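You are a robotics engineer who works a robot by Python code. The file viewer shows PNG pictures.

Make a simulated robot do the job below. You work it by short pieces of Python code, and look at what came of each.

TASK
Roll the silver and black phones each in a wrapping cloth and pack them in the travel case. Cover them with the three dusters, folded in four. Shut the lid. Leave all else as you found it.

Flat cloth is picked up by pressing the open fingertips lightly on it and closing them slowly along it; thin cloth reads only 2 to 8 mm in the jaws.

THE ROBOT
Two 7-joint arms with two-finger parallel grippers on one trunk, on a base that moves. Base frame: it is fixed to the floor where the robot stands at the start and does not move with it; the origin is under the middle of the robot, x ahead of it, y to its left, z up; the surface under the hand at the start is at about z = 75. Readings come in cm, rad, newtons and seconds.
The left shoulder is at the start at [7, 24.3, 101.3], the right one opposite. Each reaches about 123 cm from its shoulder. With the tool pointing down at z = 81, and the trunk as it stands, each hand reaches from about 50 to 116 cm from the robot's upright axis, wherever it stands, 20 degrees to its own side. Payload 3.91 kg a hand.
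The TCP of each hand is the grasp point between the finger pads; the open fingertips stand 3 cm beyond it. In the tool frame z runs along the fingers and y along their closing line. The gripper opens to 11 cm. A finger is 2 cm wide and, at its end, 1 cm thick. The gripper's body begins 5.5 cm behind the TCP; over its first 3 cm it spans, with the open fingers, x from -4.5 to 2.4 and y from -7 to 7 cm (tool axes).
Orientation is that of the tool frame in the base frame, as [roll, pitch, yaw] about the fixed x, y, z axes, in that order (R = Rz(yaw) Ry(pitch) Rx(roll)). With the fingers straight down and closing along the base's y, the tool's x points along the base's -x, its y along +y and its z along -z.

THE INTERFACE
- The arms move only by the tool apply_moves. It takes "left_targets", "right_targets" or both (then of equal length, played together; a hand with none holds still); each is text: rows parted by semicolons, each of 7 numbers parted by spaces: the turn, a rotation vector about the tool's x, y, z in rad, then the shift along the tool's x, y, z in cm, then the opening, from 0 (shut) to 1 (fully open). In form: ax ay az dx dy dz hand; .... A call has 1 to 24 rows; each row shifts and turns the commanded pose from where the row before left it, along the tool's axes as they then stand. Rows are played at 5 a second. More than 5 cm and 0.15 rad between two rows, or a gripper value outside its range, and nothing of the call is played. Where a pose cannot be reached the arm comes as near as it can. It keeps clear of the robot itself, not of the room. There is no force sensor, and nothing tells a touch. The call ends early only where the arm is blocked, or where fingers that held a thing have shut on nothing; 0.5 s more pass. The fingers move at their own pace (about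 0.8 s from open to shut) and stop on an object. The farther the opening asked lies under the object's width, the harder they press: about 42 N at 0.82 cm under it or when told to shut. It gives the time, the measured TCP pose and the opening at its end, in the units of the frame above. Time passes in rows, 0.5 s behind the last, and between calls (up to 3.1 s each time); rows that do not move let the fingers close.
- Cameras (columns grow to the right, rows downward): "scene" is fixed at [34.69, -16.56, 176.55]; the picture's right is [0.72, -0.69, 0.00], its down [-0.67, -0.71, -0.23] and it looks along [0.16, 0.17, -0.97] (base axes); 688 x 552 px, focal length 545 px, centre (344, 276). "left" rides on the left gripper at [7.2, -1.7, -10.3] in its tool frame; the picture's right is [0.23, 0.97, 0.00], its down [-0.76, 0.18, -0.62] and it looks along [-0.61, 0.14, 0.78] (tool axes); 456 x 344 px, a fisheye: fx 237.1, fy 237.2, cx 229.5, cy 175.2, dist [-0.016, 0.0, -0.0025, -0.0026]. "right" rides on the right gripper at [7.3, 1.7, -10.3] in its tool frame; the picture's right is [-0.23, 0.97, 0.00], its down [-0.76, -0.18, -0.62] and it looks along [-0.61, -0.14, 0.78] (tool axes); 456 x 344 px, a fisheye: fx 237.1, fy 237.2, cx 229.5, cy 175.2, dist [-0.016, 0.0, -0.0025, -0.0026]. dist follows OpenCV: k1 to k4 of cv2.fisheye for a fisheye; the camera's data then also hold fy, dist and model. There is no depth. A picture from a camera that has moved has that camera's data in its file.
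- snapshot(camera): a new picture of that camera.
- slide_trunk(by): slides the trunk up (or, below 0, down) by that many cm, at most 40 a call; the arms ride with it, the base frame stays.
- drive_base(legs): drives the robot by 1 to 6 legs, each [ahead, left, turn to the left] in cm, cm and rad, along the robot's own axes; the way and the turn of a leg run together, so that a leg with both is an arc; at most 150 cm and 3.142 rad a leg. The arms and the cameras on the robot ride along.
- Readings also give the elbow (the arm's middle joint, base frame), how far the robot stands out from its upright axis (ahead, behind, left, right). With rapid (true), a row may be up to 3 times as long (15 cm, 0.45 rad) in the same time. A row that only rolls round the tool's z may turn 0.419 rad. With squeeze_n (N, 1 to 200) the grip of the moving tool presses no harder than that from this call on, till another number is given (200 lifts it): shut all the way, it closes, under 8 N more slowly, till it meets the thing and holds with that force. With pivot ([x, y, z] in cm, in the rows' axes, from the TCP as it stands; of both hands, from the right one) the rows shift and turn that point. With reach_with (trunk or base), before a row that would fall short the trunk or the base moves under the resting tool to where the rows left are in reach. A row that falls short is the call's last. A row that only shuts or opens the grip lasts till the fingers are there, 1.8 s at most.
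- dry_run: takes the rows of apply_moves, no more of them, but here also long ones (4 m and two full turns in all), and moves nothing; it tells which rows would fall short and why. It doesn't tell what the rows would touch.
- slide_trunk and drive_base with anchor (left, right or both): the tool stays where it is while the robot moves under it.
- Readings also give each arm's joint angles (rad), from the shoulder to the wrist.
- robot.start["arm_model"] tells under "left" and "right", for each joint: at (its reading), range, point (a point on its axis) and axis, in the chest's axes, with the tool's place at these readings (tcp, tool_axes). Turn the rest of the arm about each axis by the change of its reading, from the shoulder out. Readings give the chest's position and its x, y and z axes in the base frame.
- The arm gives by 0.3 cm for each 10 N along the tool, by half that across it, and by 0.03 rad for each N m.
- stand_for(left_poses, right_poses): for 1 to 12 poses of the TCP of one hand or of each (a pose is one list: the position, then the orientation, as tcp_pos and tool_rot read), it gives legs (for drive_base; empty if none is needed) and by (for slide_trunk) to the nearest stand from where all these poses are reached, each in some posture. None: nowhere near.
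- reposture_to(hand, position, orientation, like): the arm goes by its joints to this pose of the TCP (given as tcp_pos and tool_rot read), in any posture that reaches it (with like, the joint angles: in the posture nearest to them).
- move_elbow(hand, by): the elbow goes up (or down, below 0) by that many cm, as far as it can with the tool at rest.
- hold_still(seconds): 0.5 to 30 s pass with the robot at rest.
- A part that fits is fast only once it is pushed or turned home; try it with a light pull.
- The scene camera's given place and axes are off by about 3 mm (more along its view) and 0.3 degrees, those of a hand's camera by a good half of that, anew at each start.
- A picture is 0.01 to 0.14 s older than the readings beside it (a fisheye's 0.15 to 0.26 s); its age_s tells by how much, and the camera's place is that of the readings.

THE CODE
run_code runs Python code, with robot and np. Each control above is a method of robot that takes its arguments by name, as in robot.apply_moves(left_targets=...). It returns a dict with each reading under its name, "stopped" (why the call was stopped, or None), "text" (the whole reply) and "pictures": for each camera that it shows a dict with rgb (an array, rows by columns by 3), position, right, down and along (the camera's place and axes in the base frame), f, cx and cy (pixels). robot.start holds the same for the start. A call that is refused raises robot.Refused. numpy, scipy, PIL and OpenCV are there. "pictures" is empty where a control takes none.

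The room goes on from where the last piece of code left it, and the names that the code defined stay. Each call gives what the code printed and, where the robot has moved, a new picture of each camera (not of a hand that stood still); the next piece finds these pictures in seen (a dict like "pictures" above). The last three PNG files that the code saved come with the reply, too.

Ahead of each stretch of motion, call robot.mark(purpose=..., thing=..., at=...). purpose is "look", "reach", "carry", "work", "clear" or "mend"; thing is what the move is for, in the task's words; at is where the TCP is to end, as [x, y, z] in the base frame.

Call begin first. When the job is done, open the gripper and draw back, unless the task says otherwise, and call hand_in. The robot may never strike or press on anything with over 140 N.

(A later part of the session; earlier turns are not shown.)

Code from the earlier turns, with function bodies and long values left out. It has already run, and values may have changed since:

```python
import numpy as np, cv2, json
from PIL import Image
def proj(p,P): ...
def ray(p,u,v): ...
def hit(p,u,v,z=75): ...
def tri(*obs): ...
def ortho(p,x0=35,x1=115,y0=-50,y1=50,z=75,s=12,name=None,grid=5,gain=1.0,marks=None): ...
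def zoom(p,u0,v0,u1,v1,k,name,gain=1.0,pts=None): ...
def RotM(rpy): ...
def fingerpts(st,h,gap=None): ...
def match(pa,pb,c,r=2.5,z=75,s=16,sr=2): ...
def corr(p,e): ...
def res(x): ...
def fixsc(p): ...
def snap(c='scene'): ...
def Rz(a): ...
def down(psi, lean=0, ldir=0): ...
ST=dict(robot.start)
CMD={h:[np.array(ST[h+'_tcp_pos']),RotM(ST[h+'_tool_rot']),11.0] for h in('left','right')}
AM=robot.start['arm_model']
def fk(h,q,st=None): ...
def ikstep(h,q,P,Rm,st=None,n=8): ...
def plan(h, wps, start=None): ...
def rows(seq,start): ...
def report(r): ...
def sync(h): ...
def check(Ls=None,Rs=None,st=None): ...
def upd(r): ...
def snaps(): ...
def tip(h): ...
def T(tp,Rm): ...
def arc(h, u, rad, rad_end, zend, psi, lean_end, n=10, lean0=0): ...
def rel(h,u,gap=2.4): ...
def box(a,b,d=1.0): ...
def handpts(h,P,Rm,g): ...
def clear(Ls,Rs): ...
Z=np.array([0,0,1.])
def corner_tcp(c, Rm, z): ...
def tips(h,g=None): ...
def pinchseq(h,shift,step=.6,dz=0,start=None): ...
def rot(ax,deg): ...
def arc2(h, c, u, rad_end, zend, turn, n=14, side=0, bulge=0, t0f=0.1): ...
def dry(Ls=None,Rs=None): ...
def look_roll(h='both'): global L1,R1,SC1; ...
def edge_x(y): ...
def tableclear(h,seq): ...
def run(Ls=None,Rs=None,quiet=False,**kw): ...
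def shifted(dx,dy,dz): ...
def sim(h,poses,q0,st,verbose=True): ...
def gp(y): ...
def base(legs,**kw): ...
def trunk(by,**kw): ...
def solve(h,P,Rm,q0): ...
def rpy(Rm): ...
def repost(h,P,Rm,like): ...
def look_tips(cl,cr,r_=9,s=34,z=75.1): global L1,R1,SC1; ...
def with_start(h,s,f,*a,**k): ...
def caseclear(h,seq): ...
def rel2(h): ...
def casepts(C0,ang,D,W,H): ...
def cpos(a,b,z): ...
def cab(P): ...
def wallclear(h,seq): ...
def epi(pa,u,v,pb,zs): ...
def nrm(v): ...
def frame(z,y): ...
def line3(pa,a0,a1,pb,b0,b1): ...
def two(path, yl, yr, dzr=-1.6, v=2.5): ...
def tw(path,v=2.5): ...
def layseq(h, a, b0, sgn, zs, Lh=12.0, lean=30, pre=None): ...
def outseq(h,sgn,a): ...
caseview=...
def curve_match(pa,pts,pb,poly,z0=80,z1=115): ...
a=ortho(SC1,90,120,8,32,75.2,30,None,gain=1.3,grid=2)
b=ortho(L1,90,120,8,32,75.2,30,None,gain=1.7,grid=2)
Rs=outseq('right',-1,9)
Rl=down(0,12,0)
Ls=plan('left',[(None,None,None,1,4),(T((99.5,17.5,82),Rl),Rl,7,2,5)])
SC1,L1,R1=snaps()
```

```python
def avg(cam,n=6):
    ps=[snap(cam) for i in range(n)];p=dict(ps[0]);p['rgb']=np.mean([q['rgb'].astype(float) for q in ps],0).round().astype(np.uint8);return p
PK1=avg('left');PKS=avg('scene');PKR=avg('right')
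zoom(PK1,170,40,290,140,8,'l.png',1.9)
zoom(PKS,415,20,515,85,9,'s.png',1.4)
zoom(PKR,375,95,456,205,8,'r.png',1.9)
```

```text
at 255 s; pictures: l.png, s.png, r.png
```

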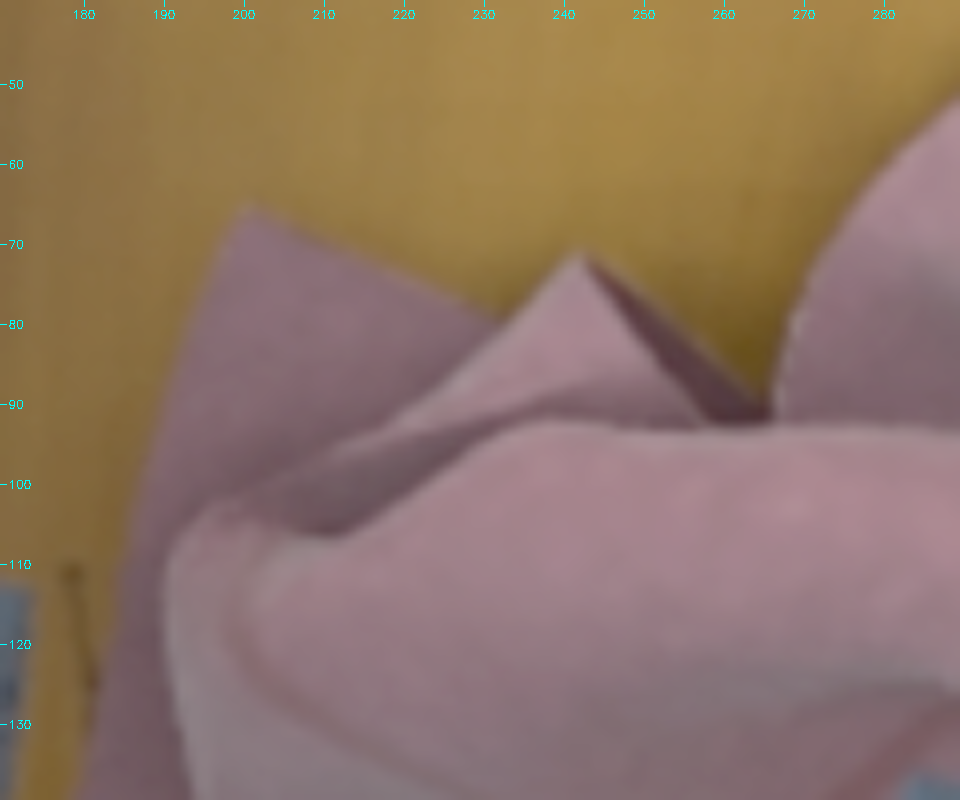

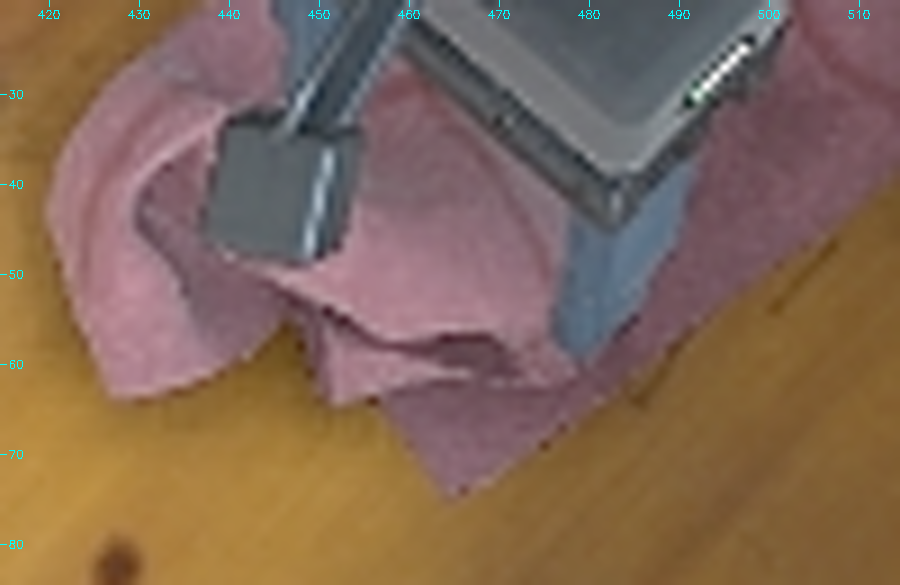

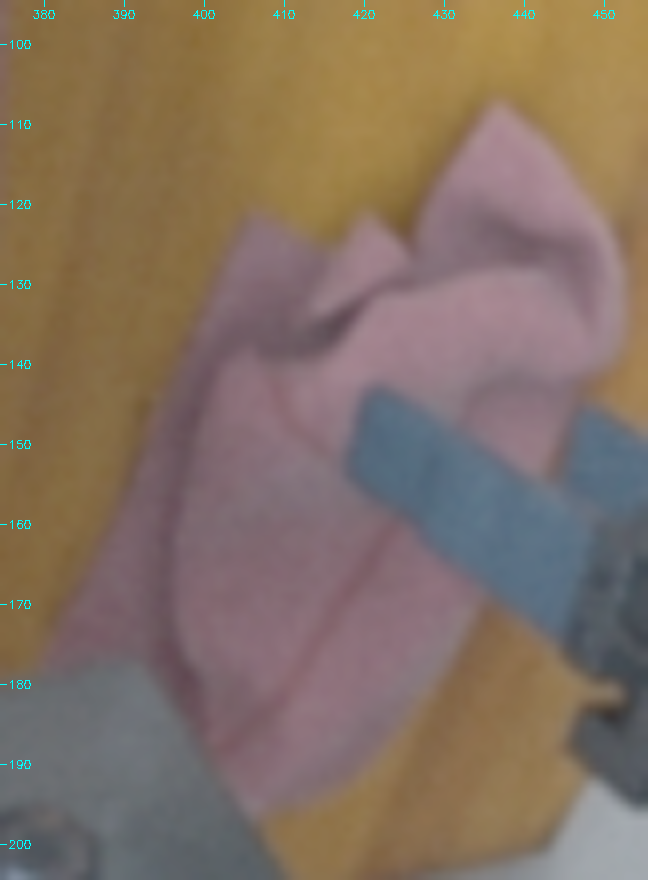

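```python
P={'flat':((PK1,200.3,64.5),(PKS,465,75),(PKR,406.5,120.5)),
'tent':((PK1,242,70),(PKS,451.5,65),(PKR,420.3,120.3)),
'nose':((PK1,196,102),(PKS,476,62.5),(PKR,404,138.5)),
'lobe':((PK1,299,46),(PKS,427.5,64),(PKR,437,107)),
'ridge':((PK1,237,92),(PKS,458,58),(PKR,421,132)),
'centre':((PK1,262,152),(PKR,425.5,159))}
for k,o in P.items():
    X,e=tri(*o);print(k,X.round(2),e)
for u,v in[(200.3,64.5),(232,80),(195,78),(189,95),(183,120),(173,165),(266,91),(258,92),(191,110),(193,130),(200,150),(210,180)]:
    print(u,v,[hit(PK1,u,v,z)[:2].round(1).tolist() for z in(75.2,76.5,78)])
print(ST["left joints allow a turn about the tool's z of"],AM['left']['range'])
```

```text
flat [97.88 14.43 75.32] [np.float64(0.09), np.float64(0.21), np.float64(0.21)]
tent [97.34 17.8  75.68] [np.float64(0.11), np.float64(0.18), np.float64(0.28)]
nose [101.18  14.68  76.  ] [np.float64(0.09), np.float64(0.24), np.float64(0.23)]
lobe [93.98 21.4  75.7 ] [np.float64(0.12), np.float64(0.1), np.float64(0.21)]
ridge [98.94 17.76 76.76] [np.float64(0.1), np.float64(0.13), np.float64(0.09)]
centre [104.17  21.6   77.41] [np.float64(0.02), np.float64(0.02)]
200.3 64.5 [[98.0, 14.5], [97.4, 14.6], [96.7, 14.7]]
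232 80 [[98.8, 17.3], [98.1, 17.2], [97.4, 17.1]]
195 78 [[99.3, 14.3], [98.6, 14.4], [97.8, 14.5]]
189 95 [[101.1, 14.0], [100.3, 14.1], [99.4, 14.3]]
183 120 [[104.1, 13.8], [103.0, 13.9], [101.8, 14.1]]
173 165 [[110.9, 13.1], [109.4, 13.3], [107.6, 13.6]]
266 91 [[99.0, 20.4], [98.4, 20.1], [97.6, 19.7]]
258 92 [[99.3, 19.8], [98.6, 19.5], [97.8, 19.2]]
191 110 [[102.7, 14.4], [101.8, 14.5], [100.7, 14.6]]
193 130 [[105.1, 14.9], [104.0, 14.9], [102.7, 15.0]]
200 150 [[107.7, 15.9], [106.4, 15.9], [104.9, 15.9]]
210 180 [[112.4, 17.8], [110.8, 17.7], [108.9, 17.5]]
[3.84, -2.269] [[-1.15192, 2.96706], [-0.40143, 2.56563], [-2.56563, 2.56563], [0.03491, 2.51327], [-2.86234, 2.86234], [-2.00713, 2.00713], [-3.00197, 3.00197]]
at 255 s; pictures: none, as the robot has not moved
```

```python
C=np.array([97.95,14.45,0]);ang=-6;u_=np.array([np.cos(np.radians(ang)),np.sin(np.radians(ang)),0]);n_=np.array([-u_[1],u_[0],0])
def pk(ov,z): return C+2.95*u_+(ov-1)*n_+Z*z-np.array([.12,.06,0])
Rp=down(90+ang)
Ls=plan('left',[(pk(-.3,82),Rp,4.1,2),(pk(-.2,79.1),None,None,1.5)])
Rs=plan('right',[((76,-24,101),down(50,25,60),6,2.5,len(Ls))])
print(len(Ls),len(Rs),caseclear('left',Ls),caseclear('right',Rs));clear(Ls,Rs);check(Ls,Rs);ok=dry(Ls,Rs)
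```

```text
13 13 2.94 7.3
hand-hand 20.9 at 3 of 13 min z [76.1 93.3]
left 13 margin [1.53 0.81 0.71 0.99 1.32 0.78 0.87] end [ 1.34  0.4  -1.78  1.02  1.53 -1.2   2.12] elbow [ 61.  38. 116.]
right 13 margin [1.29 0.95 0.62 0.48 1.21 0.8  2.32] end [ 1.67  0.97 -1.91  2.03  1.5  -0.88  0.18] elbow [ 45. -71. 131.]
every row is in reach
at 255 s; pictures: scene
```

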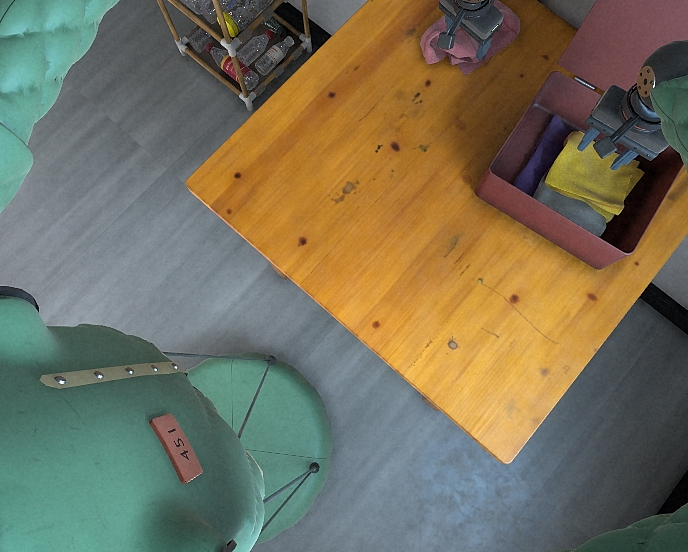

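```python
Rs=plan('right',[((64,-18,101),down(78,50,78),6,2.5,len(Ls))])
print(len(Ls),len(Rs),caseclear('left',Ls),caseclear('right',Rs));clear(Ls,Rs);check(Ls,Rs);ok=dry(Ls,Rs)
if ok and caseclear('right',Rs)>2:
    robot.mark(purpose='reach',thing='pink duster (corner)',at=list(np.round(pk(1.5,78.2),1)))
    r=run(Ls,Rs)
    SC1,L1,R1=snaps()
    zoom(L1,100,30,340,210,4,'l.png',1.7)
    a=ortho(SC1,92,112,8,26,75.2,36,None,gain=1.3,grid=2);b=ortho(L1,92,112,8,26,75.2,36,None,gain=1.7,grid=2,marks=[C,C+5.4*u_])
    Image.fromarray(np.hstack([a,b])).save('o.png')
```

```text
13 13 2.94 7.2
hand-hand 20.8 at 2 of 13 min z [76.1 93.2]
left 13 margin [1.53 0.81 0.71 0.99 1.32 0.78 0.87] end [ 1.34  0.4  -1.78  1.02  1.53 -1.2   2.12] elbow [ 61.  38. 116.]
right 13 margin [1.32 0.97 0.62 0.27 1.21 0.84 2.32] end [ 1.52  1.11 -1.87  2.25  1.66 -0.47 -0.41] elbow [ 39. -75. 127.]
every row is in reach
t 258.9 stop None
 l [100.79, 12.97, 78.88] err [ 0.15  0.08 -0.22] 0.004 gap 4.09 q [1.34, 0.41, -1.78, 1.04, 1.53, -1.2, 2.12] elb [60.7, 38.4, 117.0]
 r [64.14, -17.87, 100.92] err [ 0.14  0.13 -0.08] 0.002 gap 5.92 q [1.52, 1.1, -1.86, 2.26, 1.62, -0.48, -0.38] elb [38.4, -75.2, 126.7]
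at 259 s; pictures: scene, right, left, l.png, o.png
```

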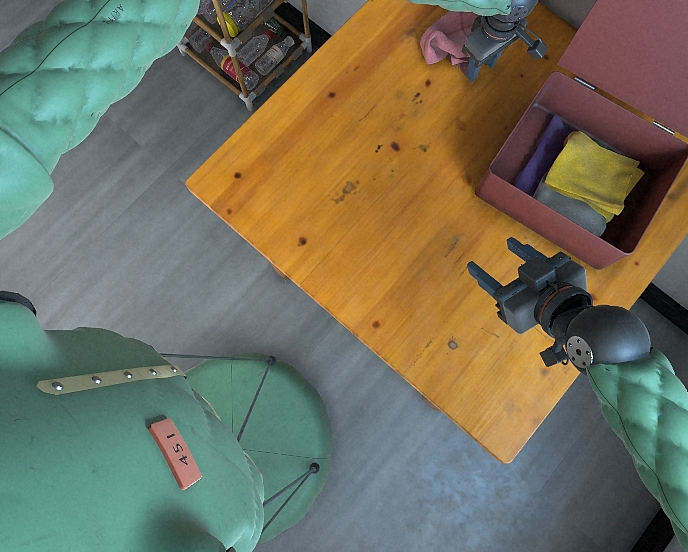

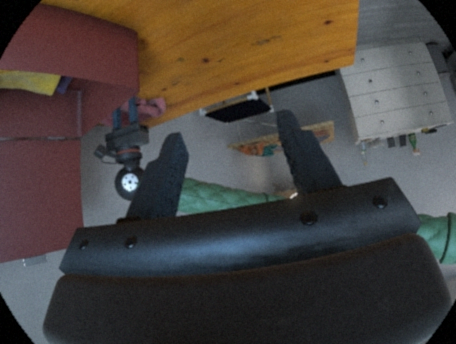

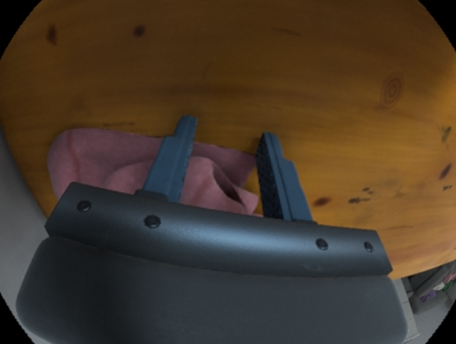

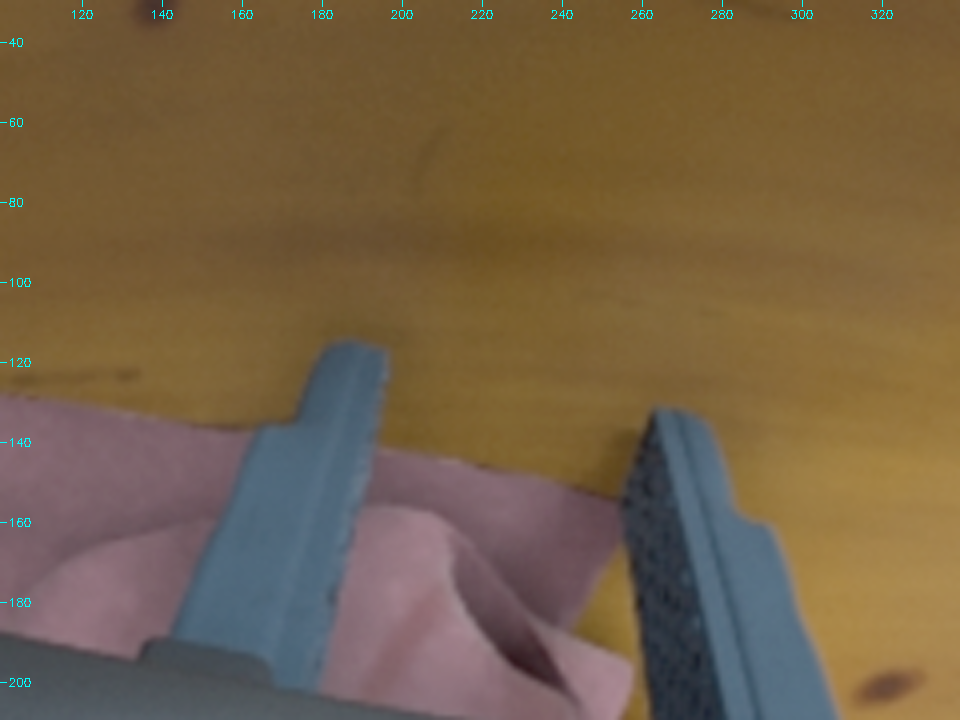

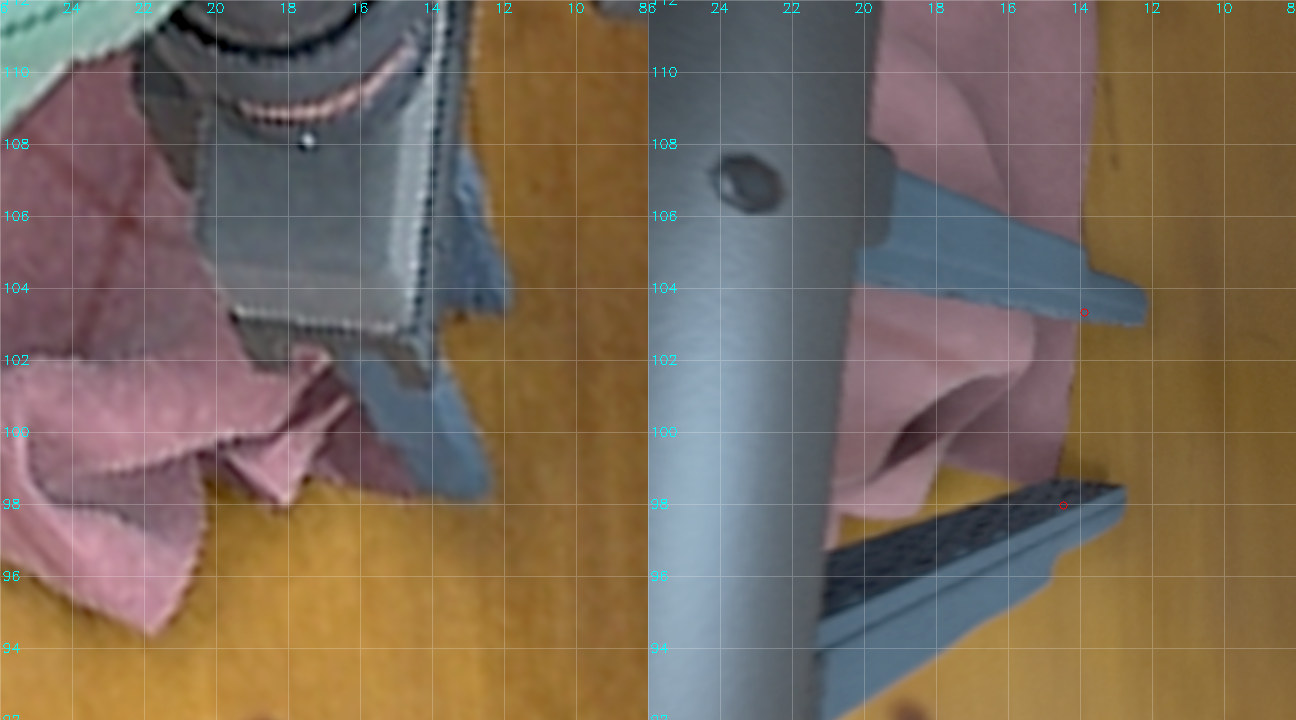

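```python
C=np.array([98.35,14.55,0])
Ls=plan('left',[(pk(.2,78.75),None,None,.6),(pk(1.7,78.75),None,None,.5)])
r=run(Ls,None)
SC1,L1,R1=snaps()
zoom(L1,130,60,320,210,5,'l.png',1.7)
a=ortho(SC1,92,112,8,26,75.2,36,None,gain=1.3,grid=2);b=ortho(L1,92,112,8,26,75.2,36,None,gain=1.7,grid=2,marks=[C,C+5.4*u_])
Image.fromarray(np.hstack([a,b])).save('o.png')
```

```text
t 260.2 stop None
 l [101.39, 14.96, 78.58] err [ 0.15  0.08 -0.17] 0.004 gap 4.09 q [1.33, 0.42, -1.77, 1.01, 1.53, -1.2, 2.09] elb [60.4, 39.0, 116.7]
 r [64.15, -17.86, 100.92] err [ 0.15  0.14 -0.08] 0.002 gap 5.92 q [1.52, 1.11, -1.86, 2.26, 1.62, -0.48, -0.38] elb [38.4, -75.2, 126.7]
at 260 s; pictures: scene, left, l.png, o.png
```

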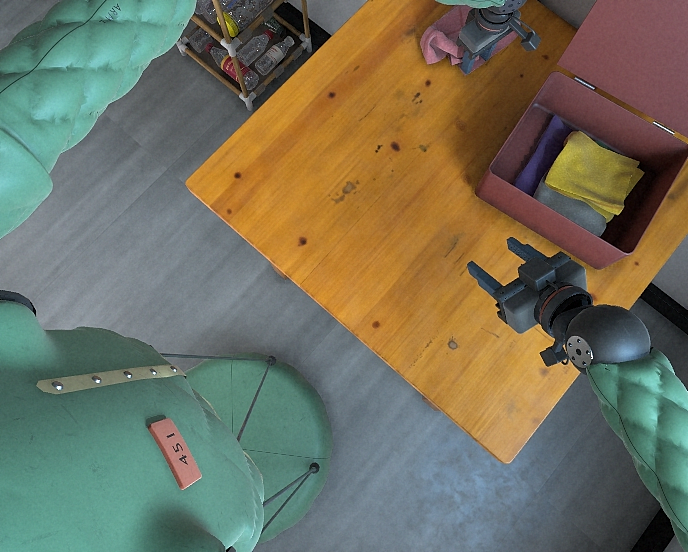

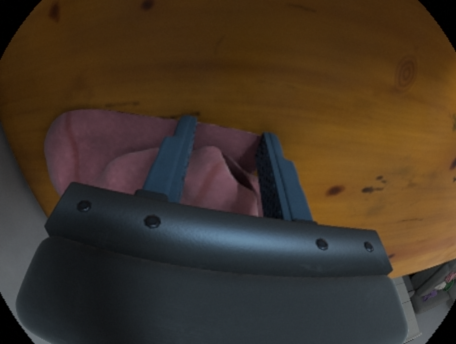

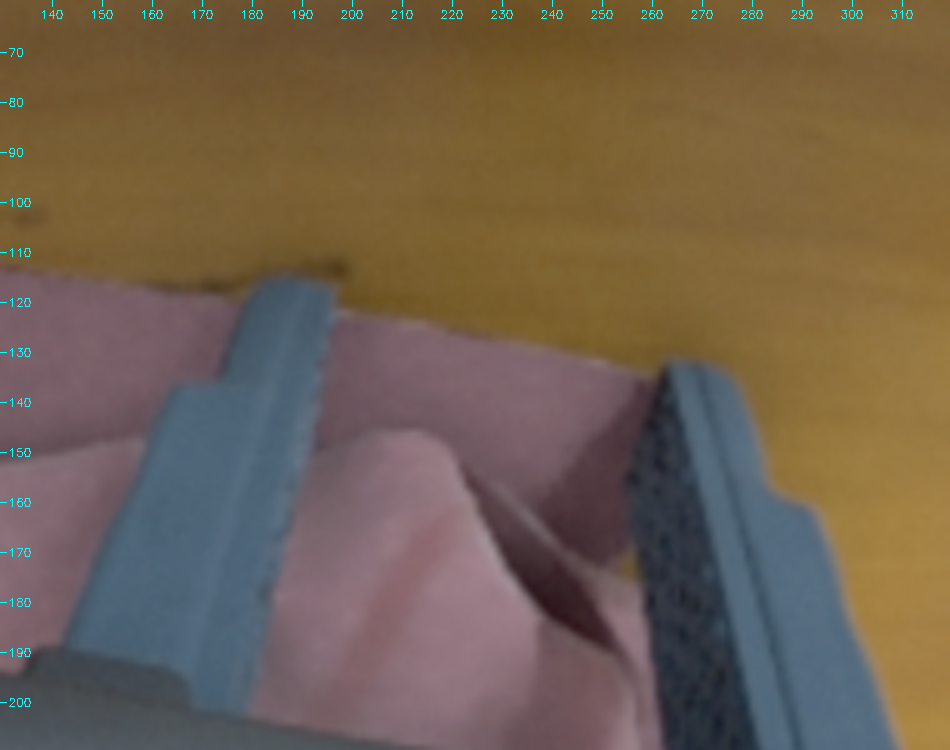

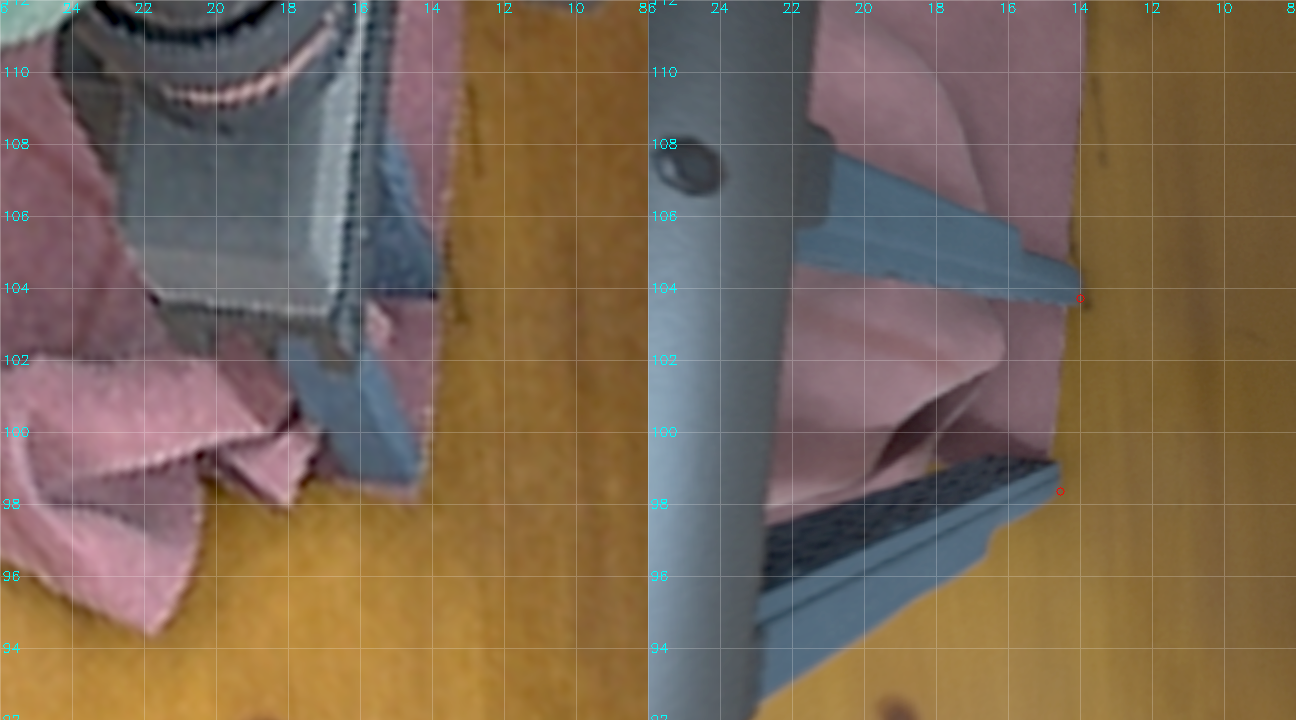

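```python
Ls=plan('left',[(pk(2.8,78.8),None,None,.5),(pk(1.7,78.65),None,None,.6),(pk(1.65,78.1),None,None,.4)])
r=run(Ls,None)
SC1,L1,R1=snaps()
zoom(L1,130,60,320,210,5,'l.png',1.7)
a=ortho(SC1,92,112,8,26,75.2,36,None,gain=1.3,grid=2);b=ortho(L1,92,112,8,26,75.2,36,None,gain=1.7,grid=2,marks=[C,C+5.4*u_])
Image.fromarray(np.hstack([a,b])).save('o.png')
```

```text
t 261.8 stop None
 l [101.37, 14.94, 78.17] err [0.14 0.11 0.07] 0.005 gap 4.09 q [1.34, 0.42, -1.79, 1.01, 1.54, -1.19, 2.09] elb [60.4, 38.8, 116.6]
 r [64.12, -17.85, 100.95] err [ 0.12  0.15 -0.05] 0.002 gap 5.92 q [1.52, 1.11, -1.86, 2.26, 1.62, -0.48, -0.38] elb [38.4, -75.2, 126.7]
at 262 s; pictures: scene, left, l.png, o.png
```

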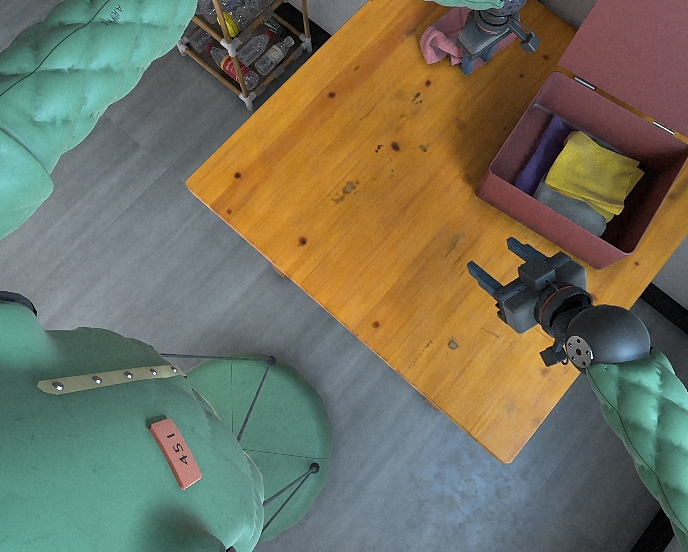

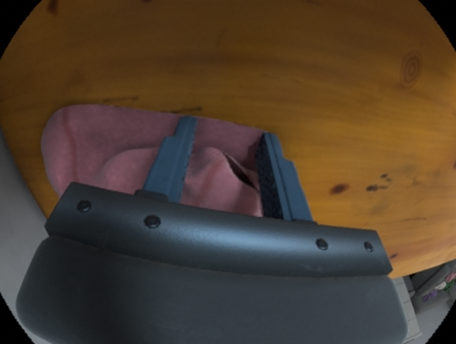

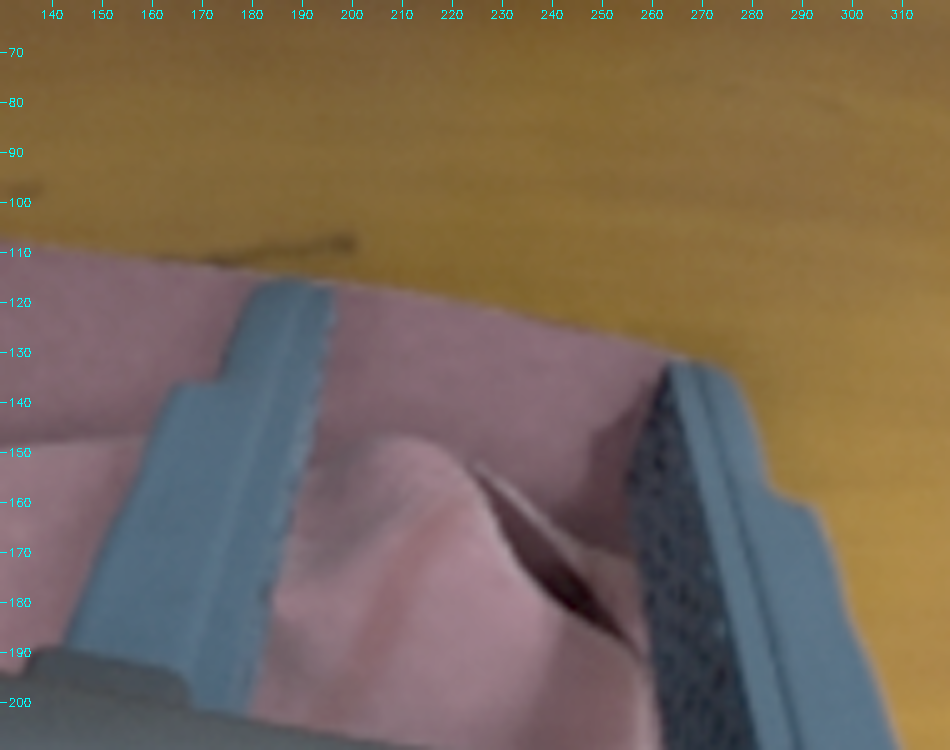

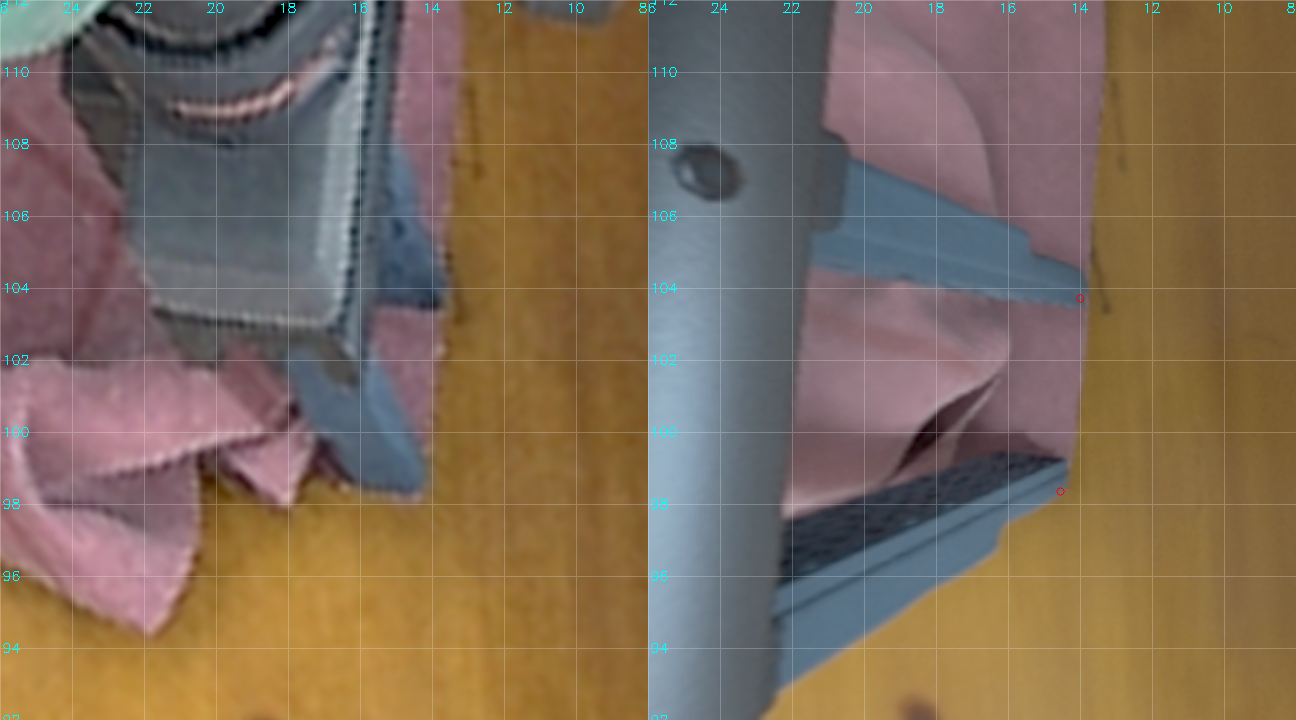

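```python
full=pinchseq('left',1.2*u_,step=.55)
print([(np.round(s[0],2).tolist(),round(s[2],2)) for s in full])
k=[i for i,s in enumerate(full) if s[2]<1.5][0]
r=run(full[:k+1],None,squeeze_n=30)
SC1,L1,R1=snaps()
zoom(L1,150,70,310,210,6,'l.png',1.8)
zoom(SC1,415,10,525,90,8,'s.png',1.4)
```

```text
[([101.31, 14.82, 78.1], np.float64(3.55)), ([101.47, 14.8, 78.1], np.float64(3.0)), ([101.63, 14.79, 78.1], np.float64(2.45)), ([101.79, 14.77, 78.1], np.float64(1.9)), ([101.95, 14.75, 78.1], np.float64(1.35)), ([102.23, 14.72, 78.1], 0), ([102.43, 14.7, 78.1], 0), ([102.43, 14.7, 78.1], 0)]
t 263.6 stop None
 l [102.09, 14.89, 78.17] err [0.14 0.14 0.07] 0.003 gap 1.3 q [1.33, 0.41, -1.78, 0.98, 1.55, -1.19, 2.07] elb [60.7, 38.1, 116.4]
 r [64.14, -17.87, 100.92] err [ 0.14  0.13 -0.08] 0.002 gap 5.92 q [1.52, 1.1, -1.86, 2.26, 1.62, -0.48, -0.38] elb [38.4, -75.2, 126.6]
at 264 s; pictures: scene, left, l.png, s.png
```

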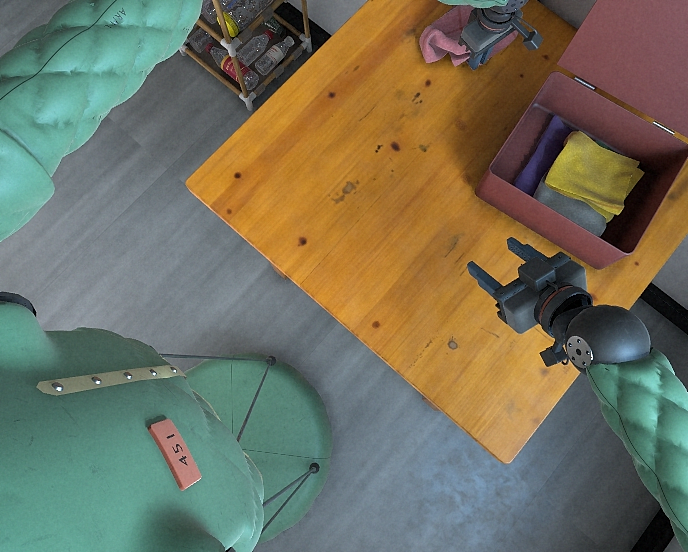

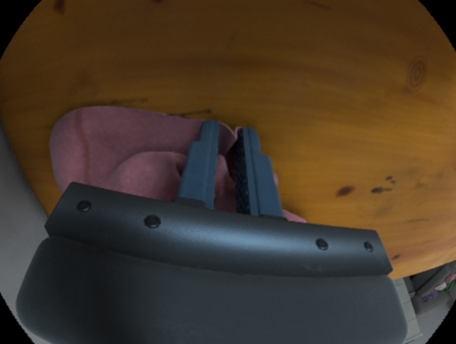

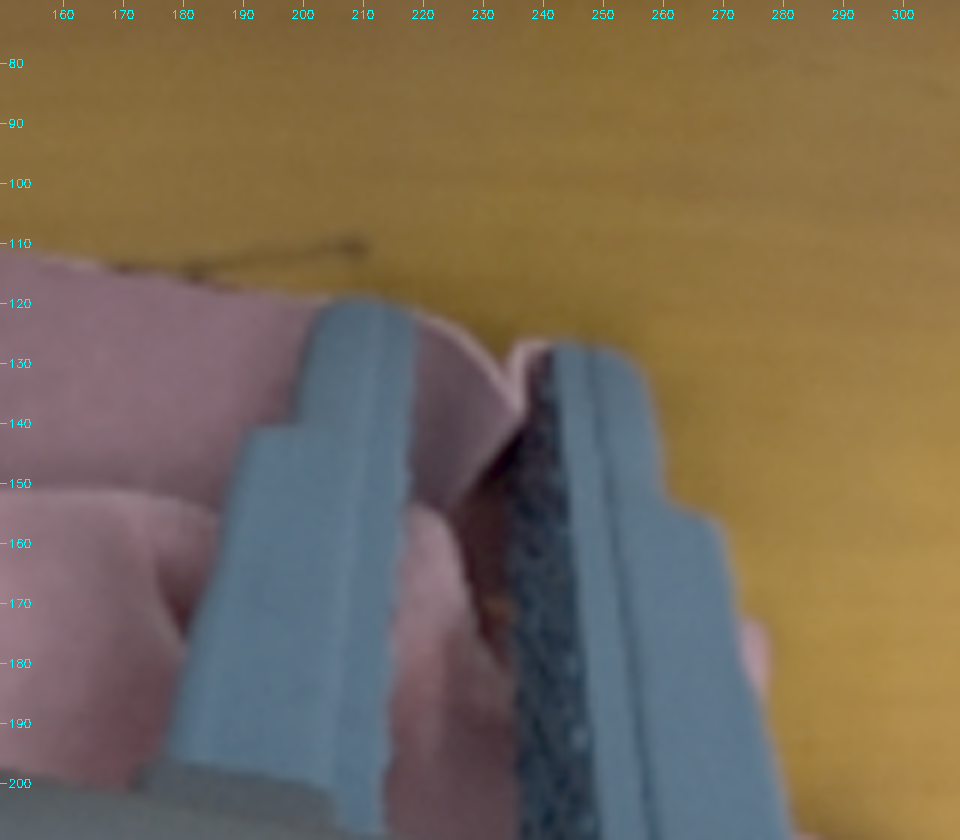

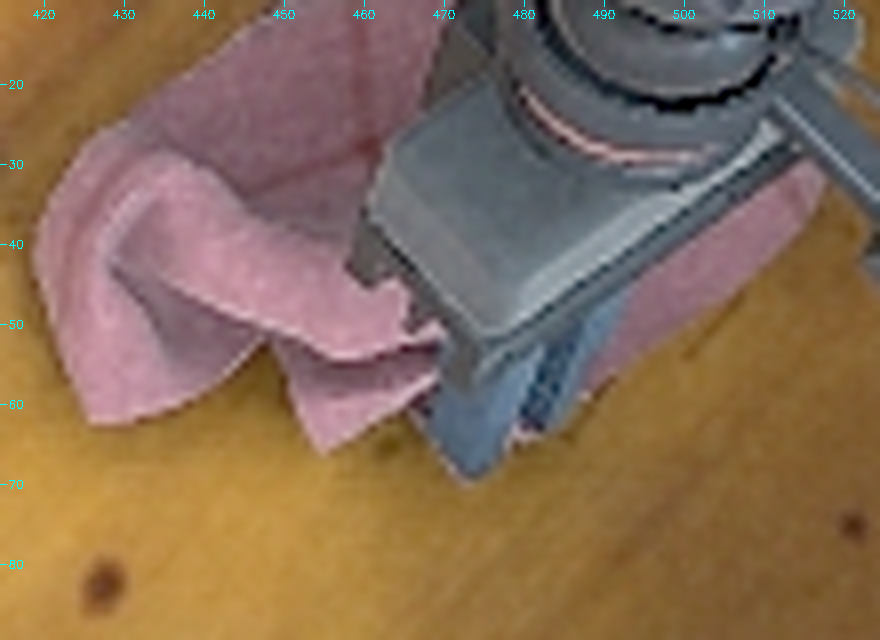

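```python
Pm=np.array(ST['left_tcp_pos']);Rm_=RotM(ST['left_tool_rot'])
for nm,(u,v) in {'nose':(221,154),'ridge tip':(236,138),'ridge mid':(226,151),'edge':(225,124)}.items():
    print(nm,[ (h,((hit(L1,u,v,75.1+h)-Pm)@Rm_)[:2].round(2).tolist()) for h in(.5,1,1.5,2,2.5)])
pts=[Pm+Rm_@np.array([x,y,3-h]) for x in(-1,1) for y in(-.65,.65) for h in(0,1,2,3)]
zoom(L1,180,100,280,200,9,'l.png',1.8,pts=pts)
```

```text
nose [(0.5, [-1.23, -0.22]), (1, [-0.9, -0.27]), (1.5, [-0.58, -0.32]), (2, [-0.25, -0.38]), (2.5, [0.08, -0.43])]
ridge tip [(0.5, [0.16, 0.44]), (1, [0.43, 0.36]), (1.5, [0.7, 0.29]), (2, [0.97, 0.21]), (2.5, [1.24, 0.13])]
ridge mid [(0.5, [-0.93, 0.05]), (1, [-0.61, -0.01]), (1.5, [-0.3, -0.08]), (2, [0.01, -0.14]), (2.5, [0.33, -0.21])]
edge [(0.5, [0.95, -0.44]), (1, [1.19, -0.48]), (1.5, [1.43, -0.53]), (2, [1.68, -0.57]), (2.5, [1.92, -0.62])]
at 264 s; pictures: l.png
```

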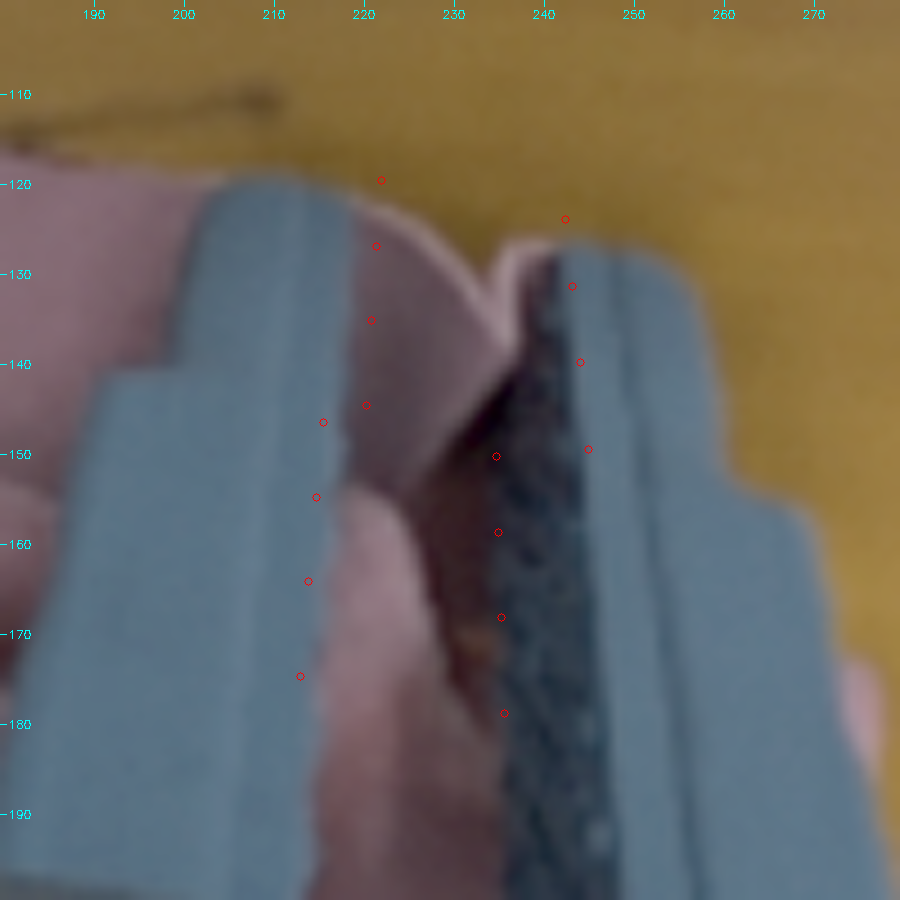

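```python
p0,R0,g0=CMD['left'];piv=p0+R0@np.array([1,0,3])
def lean_pose(le,back,up):
    Rm=down(90+ang,le,90+ang);return piv-n_*back+Z*up-Rm@np.array([1,0,3]),Rm
for le in(12,15,18,21):
    p,Rm=lean_pose(le,.45,.15);print(le,caseclear('left',[(p,Rm,1)]))
```

```text
12 0.71
15 0.15
18 0.0
21 0.0
at 264 s; pictures: none, as the robot has not moved
```

```python
p1,Ra=lean_pose(3,.1,.4);p2,Rb=lean_pose(8,.65,.4)
Ls=plan('left',[(p1,Ra,None,1),(p2,Rb,None,.5,2)])
cc=caseclear('left',Ls);print(cc)
if cc>1:
    r=run(Ls,None)
    SC1,L1,R1=snaps()
    Pm=np.array(ST['left_tcp_pos']);Rm_=RotM(ST['left_tool_rot'])
    pts=[Pm+Rm_@np.array([x,y,3-h]) for x in(-1,1) for y in(-.65,.65) for h in(0,1,2,3)]
    zoom(L1,180,100,280,200,9,'l.png',1.8,pts=pts)
    zoom(SC1,415,10,525,90,8,'s.png',1.4)
```

```text
1.39
t 265.3 stop None
 l [101.95, 13.83, 78.31] err [ 0.11  0.15 -0.3 ] 0.003 gap 1.3 q [1.36, 0.36, -1.84, 0.98, 1.46, -1.24, 2.16] elb [61.6, 36.0, 117.3]
 r [64.16, -17.89, 100.92] err [ 0.16  0.11 -0.08] 0.002 gap 5.92 q [1.52, 1.11, -1.86, 2.26, 1.62, -0.48, -0.38] elb [38.4, -75.2, 126.7]
at 265 s; pictures: scene, left, l.png, s.png
```

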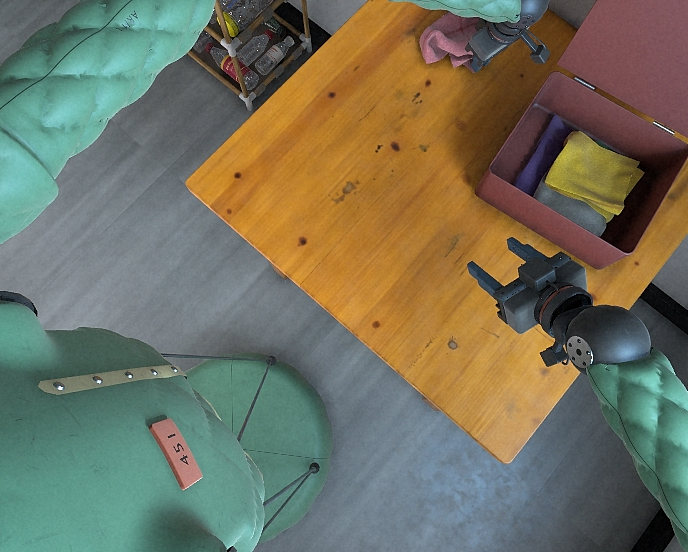

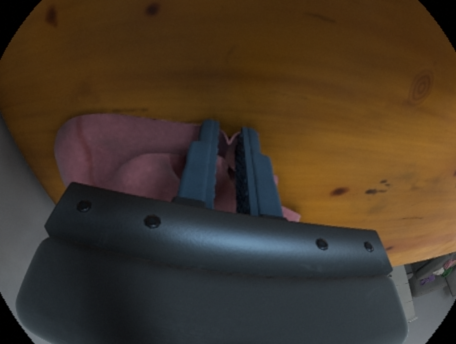

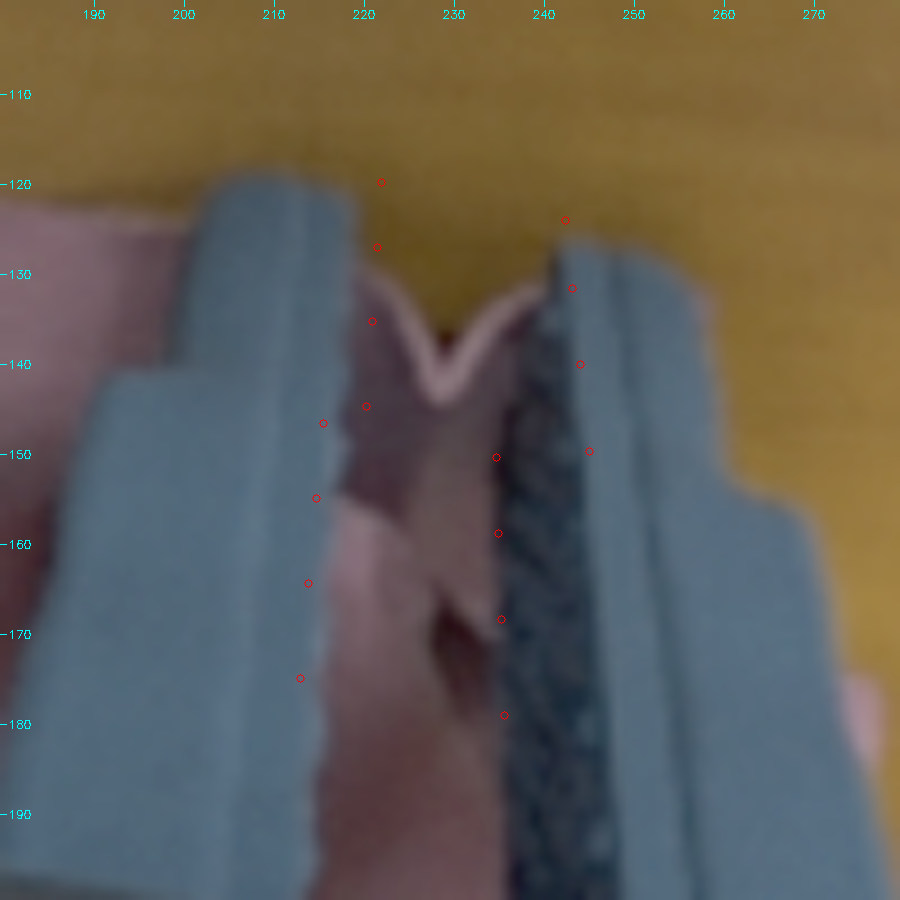

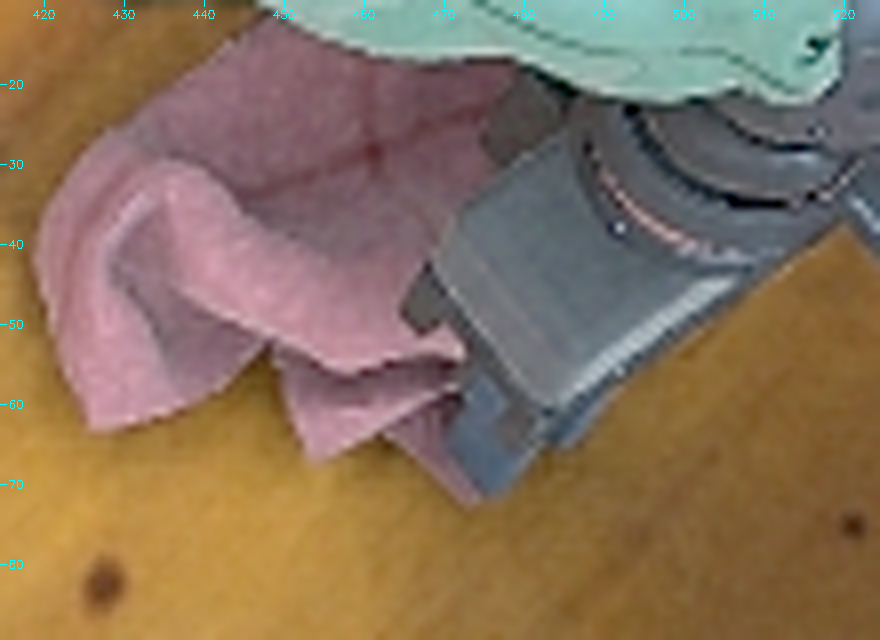

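```python
p=CMD['left'][0]
Ls=plan('left',[(p-n_*.1-Z*.1,None,.6,1),(p-n_*.15-Z*.15,None,0,1),(None,None,0,1,2)])
r=run(Ls,None,squeeze_n=30)
La=snap('left')
robot.mark(purpose='carry',thing='pink duster (lift by its corner)',at=[67,9,118])
Ls=plan('left',[(CMD['left'][0]+np.array([-1.5,-.5,3]),down(84,3,84),0,1.2),(CMD['left'][0]+np.array([-5,-1,9]),down(78),0,2)])
cc=caseclear('left',Ls);print(cc)
if cc>1 and ST['left_finger_gap']>.08:
    r=run(Ls,None)
SC1,L1,R1=snaps()
a=zoom(La,150,70,310,210,4,None,1.8);b=zoom(L1,150,70,310,210,4,None,1.8)
Image.fromarray(np.hstack([a,b])).save('l.png')
zoom(SC1,400,0,530,110,7,'s.png',1.4)
zoom(R1,90,70,200,170,8,'r.png',1.8)
```

```text
t 266.9 stop None
 l [101.95, 13.7, 78.23] err [ 0.13  0.17 -0.23] 0.002 gap 0.22 q [1.36, 0.36, -1.84, 0.98, 1.46, -1.24, 2.16] elb [61.6, 36.0, 117.2]
 r [64.16, -17.88, 100.91] err [ 0.16  0.12 -0.09] 0.002 gap 5.92 q [1.52, 1.11, -1.86, 2.26, 1.62, -0.48, -0.38] elb [38.4, -75.2, 126.6]
1.95
t 268.9 stop None
 l [96.87, 12.62, 87.2] err [ 0.05  0.09 -0.26] 0.003 gap 0.22 q [1.44, 0.52, -1.79, 1.28, 1.54, -1.26, 2.14] elb [59.4, 43.7, 122.2]
 r [64.17, -17.88, 100.91] err [ 0.17  0.12 -0.09] 0.002 gap 5.92 q [1.51, 1.11, -1.86, 2.26, 1.62, -0.48, -0.38] elb [38.4, -75.2, 126.7]
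at 269 s; pictures: scene, left, l.png, s.png, r.png
```

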